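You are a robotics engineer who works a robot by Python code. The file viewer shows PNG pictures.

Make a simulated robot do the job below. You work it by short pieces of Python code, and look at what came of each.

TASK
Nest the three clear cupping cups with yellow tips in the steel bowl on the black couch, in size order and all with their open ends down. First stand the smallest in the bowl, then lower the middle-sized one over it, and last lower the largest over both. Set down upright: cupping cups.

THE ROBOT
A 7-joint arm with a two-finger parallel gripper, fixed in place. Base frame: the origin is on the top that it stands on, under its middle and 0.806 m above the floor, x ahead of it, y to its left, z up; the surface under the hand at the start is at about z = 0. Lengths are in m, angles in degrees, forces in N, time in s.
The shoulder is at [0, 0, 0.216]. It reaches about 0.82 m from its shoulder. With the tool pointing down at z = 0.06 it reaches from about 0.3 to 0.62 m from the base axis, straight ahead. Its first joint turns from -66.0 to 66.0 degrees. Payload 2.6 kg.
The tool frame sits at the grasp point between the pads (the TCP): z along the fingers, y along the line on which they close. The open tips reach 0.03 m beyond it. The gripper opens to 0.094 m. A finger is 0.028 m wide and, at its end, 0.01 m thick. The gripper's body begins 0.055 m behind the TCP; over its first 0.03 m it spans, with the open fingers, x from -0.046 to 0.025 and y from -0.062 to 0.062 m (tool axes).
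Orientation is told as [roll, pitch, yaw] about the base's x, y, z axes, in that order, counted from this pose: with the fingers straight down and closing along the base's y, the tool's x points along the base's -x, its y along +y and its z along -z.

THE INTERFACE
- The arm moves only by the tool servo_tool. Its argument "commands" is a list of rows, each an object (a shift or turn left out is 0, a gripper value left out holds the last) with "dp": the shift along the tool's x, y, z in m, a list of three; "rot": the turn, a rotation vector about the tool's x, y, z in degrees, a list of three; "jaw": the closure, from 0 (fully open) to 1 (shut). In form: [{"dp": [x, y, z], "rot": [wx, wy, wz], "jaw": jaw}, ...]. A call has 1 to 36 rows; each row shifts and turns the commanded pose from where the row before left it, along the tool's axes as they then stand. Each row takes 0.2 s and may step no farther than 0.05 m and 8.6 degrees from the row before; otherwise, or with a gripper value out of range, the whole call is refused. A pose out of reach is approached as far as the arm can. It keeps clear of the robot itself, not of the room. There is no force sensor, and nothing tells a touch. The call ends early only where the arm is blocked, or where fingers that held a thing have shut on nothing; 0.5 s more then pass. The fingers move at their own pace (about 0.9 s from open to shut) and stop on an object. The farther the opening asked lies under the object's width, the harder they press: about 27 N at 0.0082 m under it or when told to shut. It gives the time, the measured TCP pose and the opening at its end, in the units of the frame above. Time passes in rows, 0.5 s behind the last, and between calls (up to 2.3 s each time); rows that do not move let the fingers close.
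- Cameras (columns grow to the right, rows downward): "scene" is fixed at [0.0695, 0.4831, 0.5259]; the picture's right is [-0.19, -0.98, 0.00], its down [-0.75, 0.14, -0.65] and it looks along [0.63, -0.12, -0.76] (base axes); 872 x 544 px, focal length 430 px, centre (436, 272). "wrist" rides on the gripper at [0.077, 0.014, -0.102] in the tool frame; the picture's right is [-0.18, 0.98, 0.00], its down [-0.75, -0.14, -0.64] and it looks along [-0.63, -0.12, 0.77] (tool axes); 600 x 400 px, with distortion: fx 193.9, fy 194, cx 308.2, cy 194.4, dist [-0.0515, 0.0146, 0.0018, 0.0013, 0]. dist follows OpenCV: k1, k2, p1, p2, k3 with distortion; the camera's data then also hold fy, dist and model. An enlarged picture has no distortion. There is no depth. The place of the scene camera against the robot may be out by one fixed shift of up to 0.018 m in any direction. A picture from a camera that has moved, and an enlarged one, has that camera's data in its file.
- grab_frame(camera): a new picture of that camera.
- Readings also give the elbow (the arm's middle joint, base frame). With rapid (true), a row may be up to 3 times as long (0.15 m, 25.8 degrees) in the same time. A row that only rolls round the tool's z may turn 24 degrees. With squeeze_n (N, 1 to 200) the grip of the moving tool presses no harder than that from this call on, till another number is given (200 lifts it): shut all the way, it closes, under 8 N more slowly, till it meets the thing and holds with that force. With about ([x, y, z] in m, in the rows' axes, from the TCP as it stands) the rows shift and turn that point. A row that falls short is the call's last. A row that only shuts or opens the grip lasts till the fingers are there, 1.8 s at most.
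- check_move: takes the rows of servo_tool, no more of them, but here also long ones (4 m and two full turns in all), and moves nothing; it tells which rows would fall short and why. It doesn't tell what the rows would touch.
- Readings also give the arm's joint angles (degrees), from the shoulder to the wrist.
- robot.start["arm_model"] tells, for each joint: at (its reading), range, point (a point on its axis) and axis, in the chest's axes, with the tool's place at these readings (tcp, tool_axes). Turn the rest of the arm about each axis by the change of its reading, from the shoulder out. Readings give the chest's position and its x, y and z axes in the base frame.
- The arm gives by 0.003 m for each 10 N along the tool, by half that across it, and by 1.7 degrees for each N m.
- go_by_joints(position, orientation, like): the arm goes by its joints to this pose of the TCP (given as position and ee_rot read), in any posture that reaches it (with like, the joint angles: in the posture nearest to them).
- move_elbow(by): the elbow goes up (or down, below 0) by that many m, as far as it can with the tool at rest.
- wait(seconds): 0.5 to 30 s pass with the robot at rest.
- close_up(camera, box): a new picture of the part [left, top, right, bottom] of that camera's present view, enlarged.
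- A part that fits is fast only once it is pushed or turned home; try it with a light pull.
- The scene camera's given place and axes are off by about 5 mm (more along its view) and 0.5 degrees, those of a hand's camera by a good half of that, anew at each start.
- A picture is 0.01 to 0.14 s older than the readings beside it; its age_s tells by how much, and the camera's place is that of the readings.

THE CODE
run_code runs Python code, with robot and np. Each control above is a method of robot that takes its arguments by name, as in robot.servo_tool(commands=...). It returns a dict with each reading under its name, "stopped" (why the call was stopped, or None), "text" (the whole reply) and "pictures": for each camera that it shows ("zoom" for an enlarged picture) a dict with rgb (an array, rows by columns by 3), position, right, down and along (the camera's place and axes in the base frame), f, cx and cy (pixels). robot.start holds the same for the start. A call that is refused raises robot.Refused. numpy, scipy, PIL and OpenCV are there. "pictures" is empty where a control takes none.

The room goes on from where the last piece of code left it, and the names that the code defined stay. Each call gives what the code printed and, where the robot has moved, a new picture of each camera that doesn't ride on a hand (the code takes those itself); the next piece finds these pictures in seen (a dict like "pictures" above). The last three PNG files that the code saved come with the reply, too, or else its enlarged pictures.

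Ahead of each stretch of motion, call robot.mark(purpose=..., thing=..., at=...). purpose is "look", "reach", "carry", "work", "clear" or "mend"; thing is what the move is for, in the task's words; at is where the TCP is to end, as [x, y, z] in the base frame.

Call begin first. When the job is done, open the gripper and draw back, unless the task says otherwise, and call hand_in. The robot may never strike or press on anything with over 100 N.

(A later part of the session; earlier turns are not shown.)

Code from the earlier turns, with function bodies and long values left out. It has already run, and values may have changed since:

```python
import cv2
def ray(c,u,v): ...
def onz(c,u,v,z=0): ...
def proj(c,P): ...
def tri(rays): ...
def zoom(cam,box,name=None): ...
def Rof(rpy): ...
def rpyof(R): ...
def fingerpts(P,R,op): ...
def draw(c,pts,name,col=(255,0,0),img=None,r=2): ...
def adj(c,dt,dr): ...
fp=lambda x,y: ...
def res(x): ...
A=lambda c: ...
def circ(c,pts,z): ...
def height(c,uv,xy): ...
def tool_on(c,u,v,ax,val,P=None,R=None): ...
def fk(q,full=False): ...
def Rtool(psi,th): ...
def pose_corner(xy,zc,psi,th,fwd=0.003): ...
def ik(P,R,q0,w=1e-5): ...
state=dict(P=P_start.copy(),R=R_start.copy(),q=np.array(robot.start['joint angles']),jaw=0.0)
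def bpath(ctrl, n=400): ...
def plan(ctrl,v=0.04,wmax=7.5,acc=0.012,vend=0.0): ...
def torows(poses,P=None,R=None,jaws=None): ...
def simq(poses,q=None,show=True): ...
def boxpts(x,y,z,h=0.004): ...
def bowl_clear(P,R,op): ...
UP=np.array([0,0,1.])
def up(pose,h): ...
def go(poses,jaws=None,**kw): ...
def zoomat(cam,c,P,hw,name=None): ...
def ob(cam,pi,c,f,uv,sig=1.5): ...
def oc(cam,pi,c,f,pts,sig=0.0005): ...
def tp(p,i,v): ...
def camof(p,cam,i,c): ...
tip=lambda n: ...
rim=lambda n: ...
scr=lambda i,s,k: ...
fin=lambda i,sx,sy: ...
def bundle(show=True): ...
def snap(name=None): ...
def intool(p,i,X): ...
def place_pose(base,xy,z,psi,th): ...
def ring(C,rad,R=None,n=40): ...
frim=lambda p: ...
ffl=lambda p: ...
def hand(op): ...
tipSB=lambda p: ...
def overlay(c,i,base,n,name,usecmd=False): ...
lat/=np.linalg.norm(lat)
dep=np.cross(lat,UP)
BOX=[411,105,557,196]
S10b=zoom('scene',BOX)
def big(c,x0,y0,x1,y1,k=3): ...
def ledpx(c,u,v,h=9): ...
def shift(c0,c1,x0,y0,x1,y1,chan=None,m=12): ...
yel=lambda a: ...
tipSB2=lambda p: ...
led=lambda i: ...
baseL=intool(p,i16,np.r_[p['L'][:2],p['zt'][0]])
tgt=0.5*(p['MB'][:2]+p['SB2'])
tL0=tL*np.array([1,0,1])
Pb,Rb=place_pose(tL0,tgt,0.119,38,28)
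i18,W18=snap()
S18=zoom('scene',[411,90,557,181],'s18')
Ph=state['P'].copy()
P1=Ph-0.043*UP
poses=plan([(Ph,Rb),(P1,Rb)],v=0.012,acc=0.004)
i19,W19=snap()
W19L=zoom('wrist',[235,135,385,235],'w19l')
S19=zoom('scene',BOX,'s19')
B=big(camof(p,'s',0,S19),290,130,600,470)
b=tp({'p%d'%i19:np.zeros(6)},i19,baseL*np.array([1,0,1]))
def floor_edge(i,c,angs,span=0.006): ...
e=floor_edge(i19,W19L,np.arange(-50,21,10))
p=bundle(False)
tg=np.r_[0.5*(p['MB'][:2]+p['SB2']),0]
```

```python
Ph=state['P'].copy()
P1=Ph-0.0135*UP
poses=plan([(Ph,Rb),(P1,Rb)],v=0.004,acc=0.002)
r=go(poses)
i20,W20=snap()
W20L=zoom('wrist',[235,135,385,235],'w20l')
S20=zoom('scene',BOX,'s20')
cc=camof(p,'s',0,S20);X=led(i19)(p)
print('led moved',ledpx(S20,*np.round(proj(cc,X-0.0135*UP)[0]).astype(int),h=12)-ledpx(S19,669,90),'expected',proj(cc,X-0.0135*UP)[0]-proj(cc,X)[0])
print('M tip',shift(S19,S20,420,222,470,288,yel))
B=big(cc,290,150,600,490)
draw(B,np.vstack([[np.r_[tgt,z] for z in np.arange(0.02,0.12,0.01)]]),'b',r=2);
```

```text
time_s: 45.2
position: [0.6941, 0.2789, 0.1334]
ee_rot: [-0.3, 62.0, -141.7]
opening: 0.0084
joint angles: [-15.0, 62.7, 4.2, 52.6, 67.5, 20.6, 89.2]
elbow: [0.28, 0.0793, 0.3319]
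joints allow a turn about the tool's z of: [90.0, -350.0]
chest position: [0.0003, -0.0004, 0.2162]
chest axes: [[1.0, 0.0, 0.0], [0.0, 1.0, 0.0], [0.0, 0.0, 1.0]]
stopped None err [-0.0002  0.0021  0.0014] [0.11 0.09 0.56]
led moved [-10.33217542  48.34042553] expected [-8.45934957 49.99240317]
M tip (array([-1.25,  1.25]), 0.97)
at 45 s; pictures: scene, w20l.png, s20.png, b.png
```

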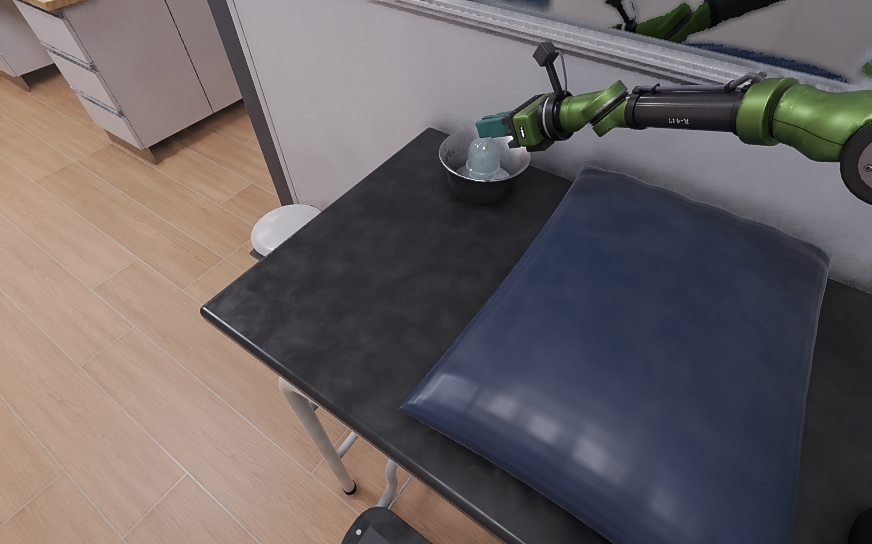

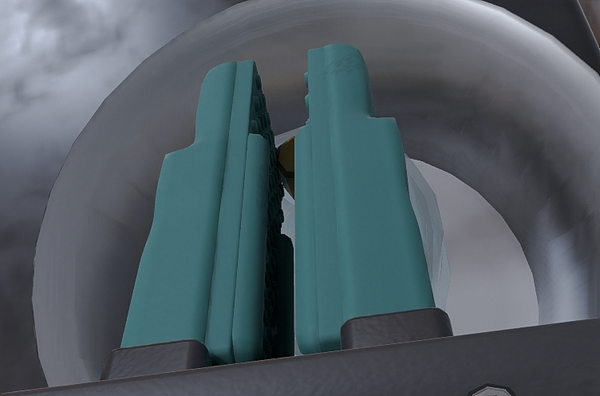

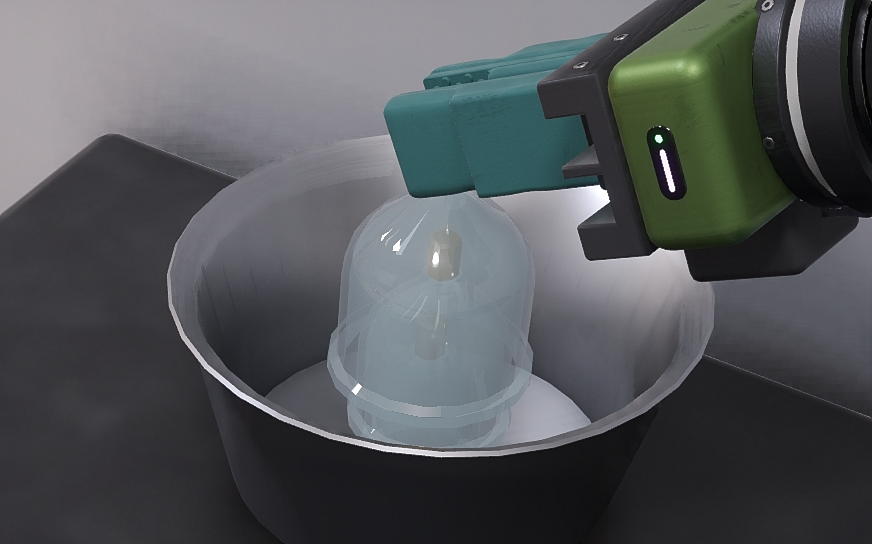

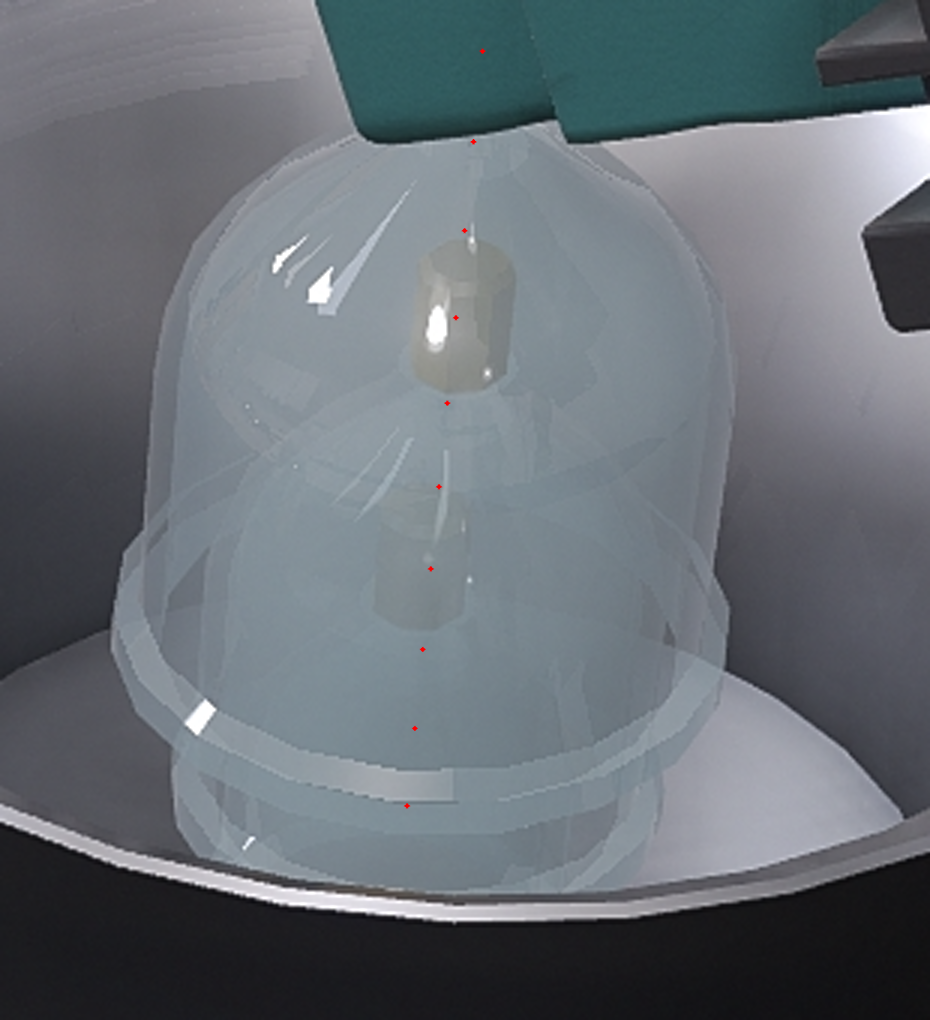

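```python
hb=np.array([np.cos(np.radians(38)),np.sin(np.radians(38)),0])
Pend=state['P']+0.085*UP-0.11*hb
robot.mark(purpose='clear',thing='largest cupping cup',at=[float(a) for a in Pend])
r=go([(state['P'],Rb)],jaws=[0.6])
i21,W21=snap()
W21L=zoom('wrist',[235,135,385,235],'w21l')
S21=zoom('scene',BOX,'s21')
```

```text
time_s: 46.1
position: [0.6941, 0.2789, 0.1333]
ee_rot: [-0.3, 62.0, -141.8]
opening: 0.0376
joint angles: [-14.9, 62.8, 4.3, 52.6, 67.5, 20.6, 89.2]
elbow: [0.28, 0.0793, 0.3319]
joints allow a turn about the tool's z of: [90.0, -350.0]
chest position: [0.0003, -0.0004, 0.2162]
chest axes: [[1.0, 0.0, 0.0], [0.0, 1.0, 0.0], [0.0, 0.0, 1.0]]
stopped None err [-0.0002  0.0021  0.0013] [0.11 0.09 0.46]
at 46 s; pictures: scene, w21l.png, s21.png
```

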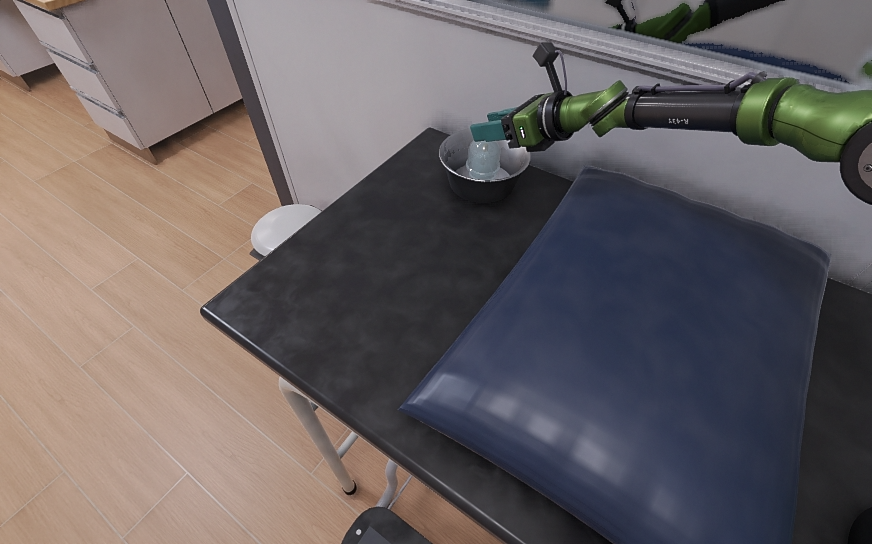

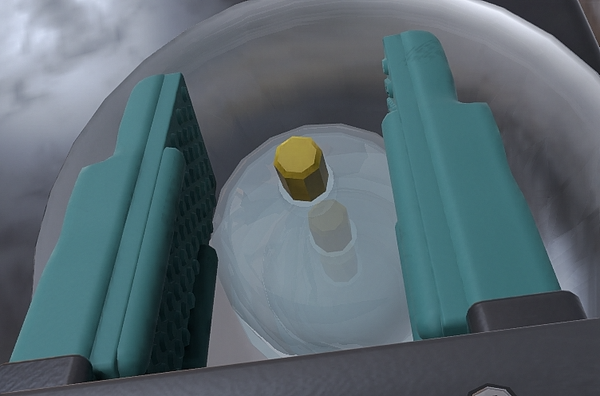

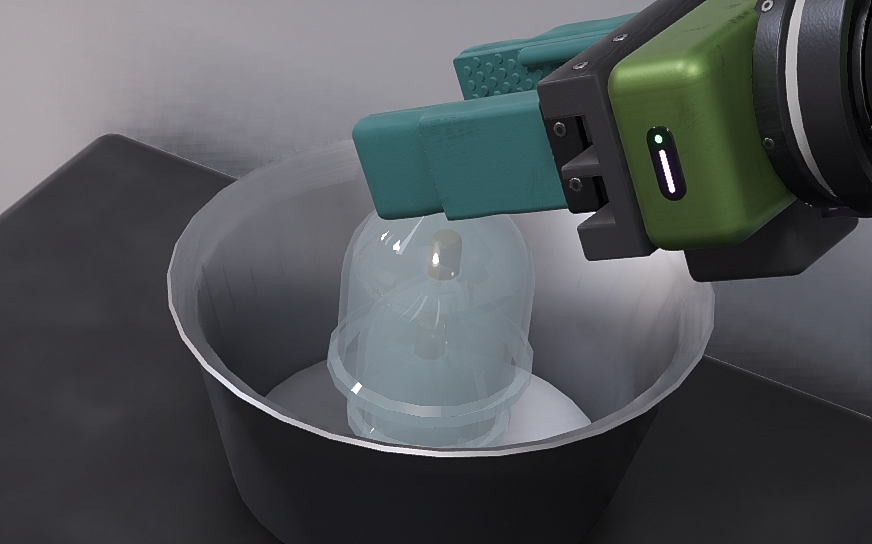

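```python
P0=state['P'].copy();hr=np.array([np.cos(np.radians(20)),np.sin(np.radians(20)),0])
Pend=P0+0.11*UP-0.12*hr
robot.mark(purpose='clear',thing='largest cupping cup',at=[float(a) for a in Pend])
poses=plan([(P0,Rb),(P0+0.06*UP-0.025*hb,Rb),(Pend,Rb)],v=0.035,acc=0.009)
ck=robot.check_move(commands=torows(poses))['text'];print(ck)
if 'every row is in reach' in ck:
    r=go(poses,jaws=[None,None]+[0.0]*(len(poses)-2))
    i22,W22=snap()
    W22L=zoomat('wrist',W22,np.r_[tgt,0.06],75,'w22l')
    S22=zoom('scene',BOX,'s22')
    print('bowl',shift(S10b,S22,160,200,320,440),'L',shift(S21,S22,320,300,540,430))
```

```text
every row is in reach
time_s: 48.5
position: [0.5816, 0.2368, 0.2416]
ee_rot: [0.0, 62.1, -141.6]
opening: 0.0941
joint angles: [-6.1, 30.7, 13.6, 90.7, 84.2, 16.7, 71.3]
elbow: [0.1808, 0.0262, 0.4683]
joints allow a turn about the tool's z of: [100.0, -360.0]
chest position: [0.0003, -0.0004, 0.2162]
chest axes: [[1.0, 0.0, 0.0], [0.0, 1.0, 0.0], [0.0, 0.0, 1.0]]
stopped None err [ 0.      0.001  -0.0004] [ 0.06 -0.08  0.4 ]
bowl (array([0., 0.]), 1.0) L (array([0., 0.]), 1.0)
at 49 s; pictures: scene, w22l.png, s22.png
```

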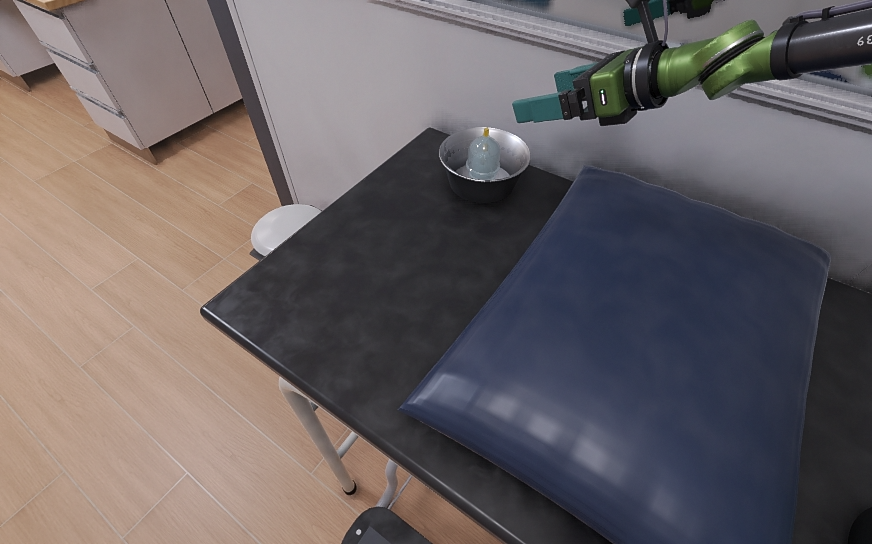

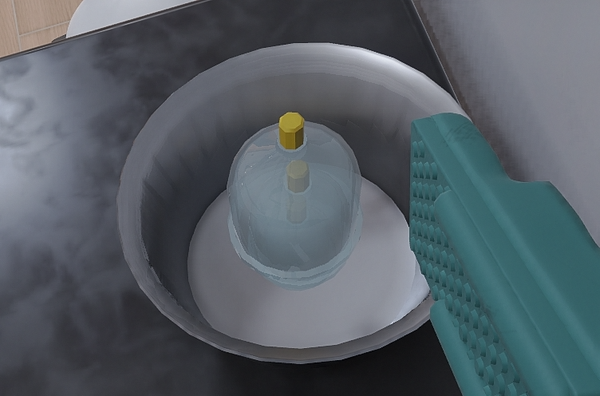

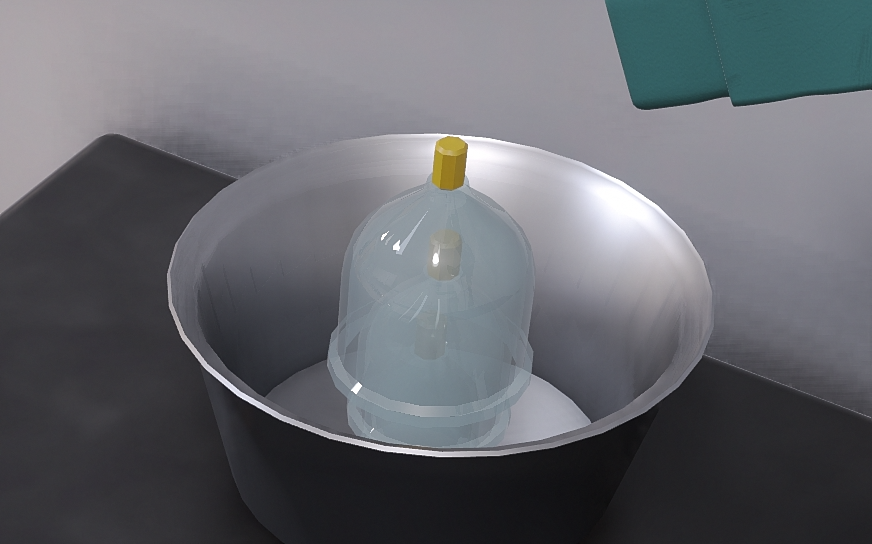

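Request:
hand_in()

```text
Handed in.
```

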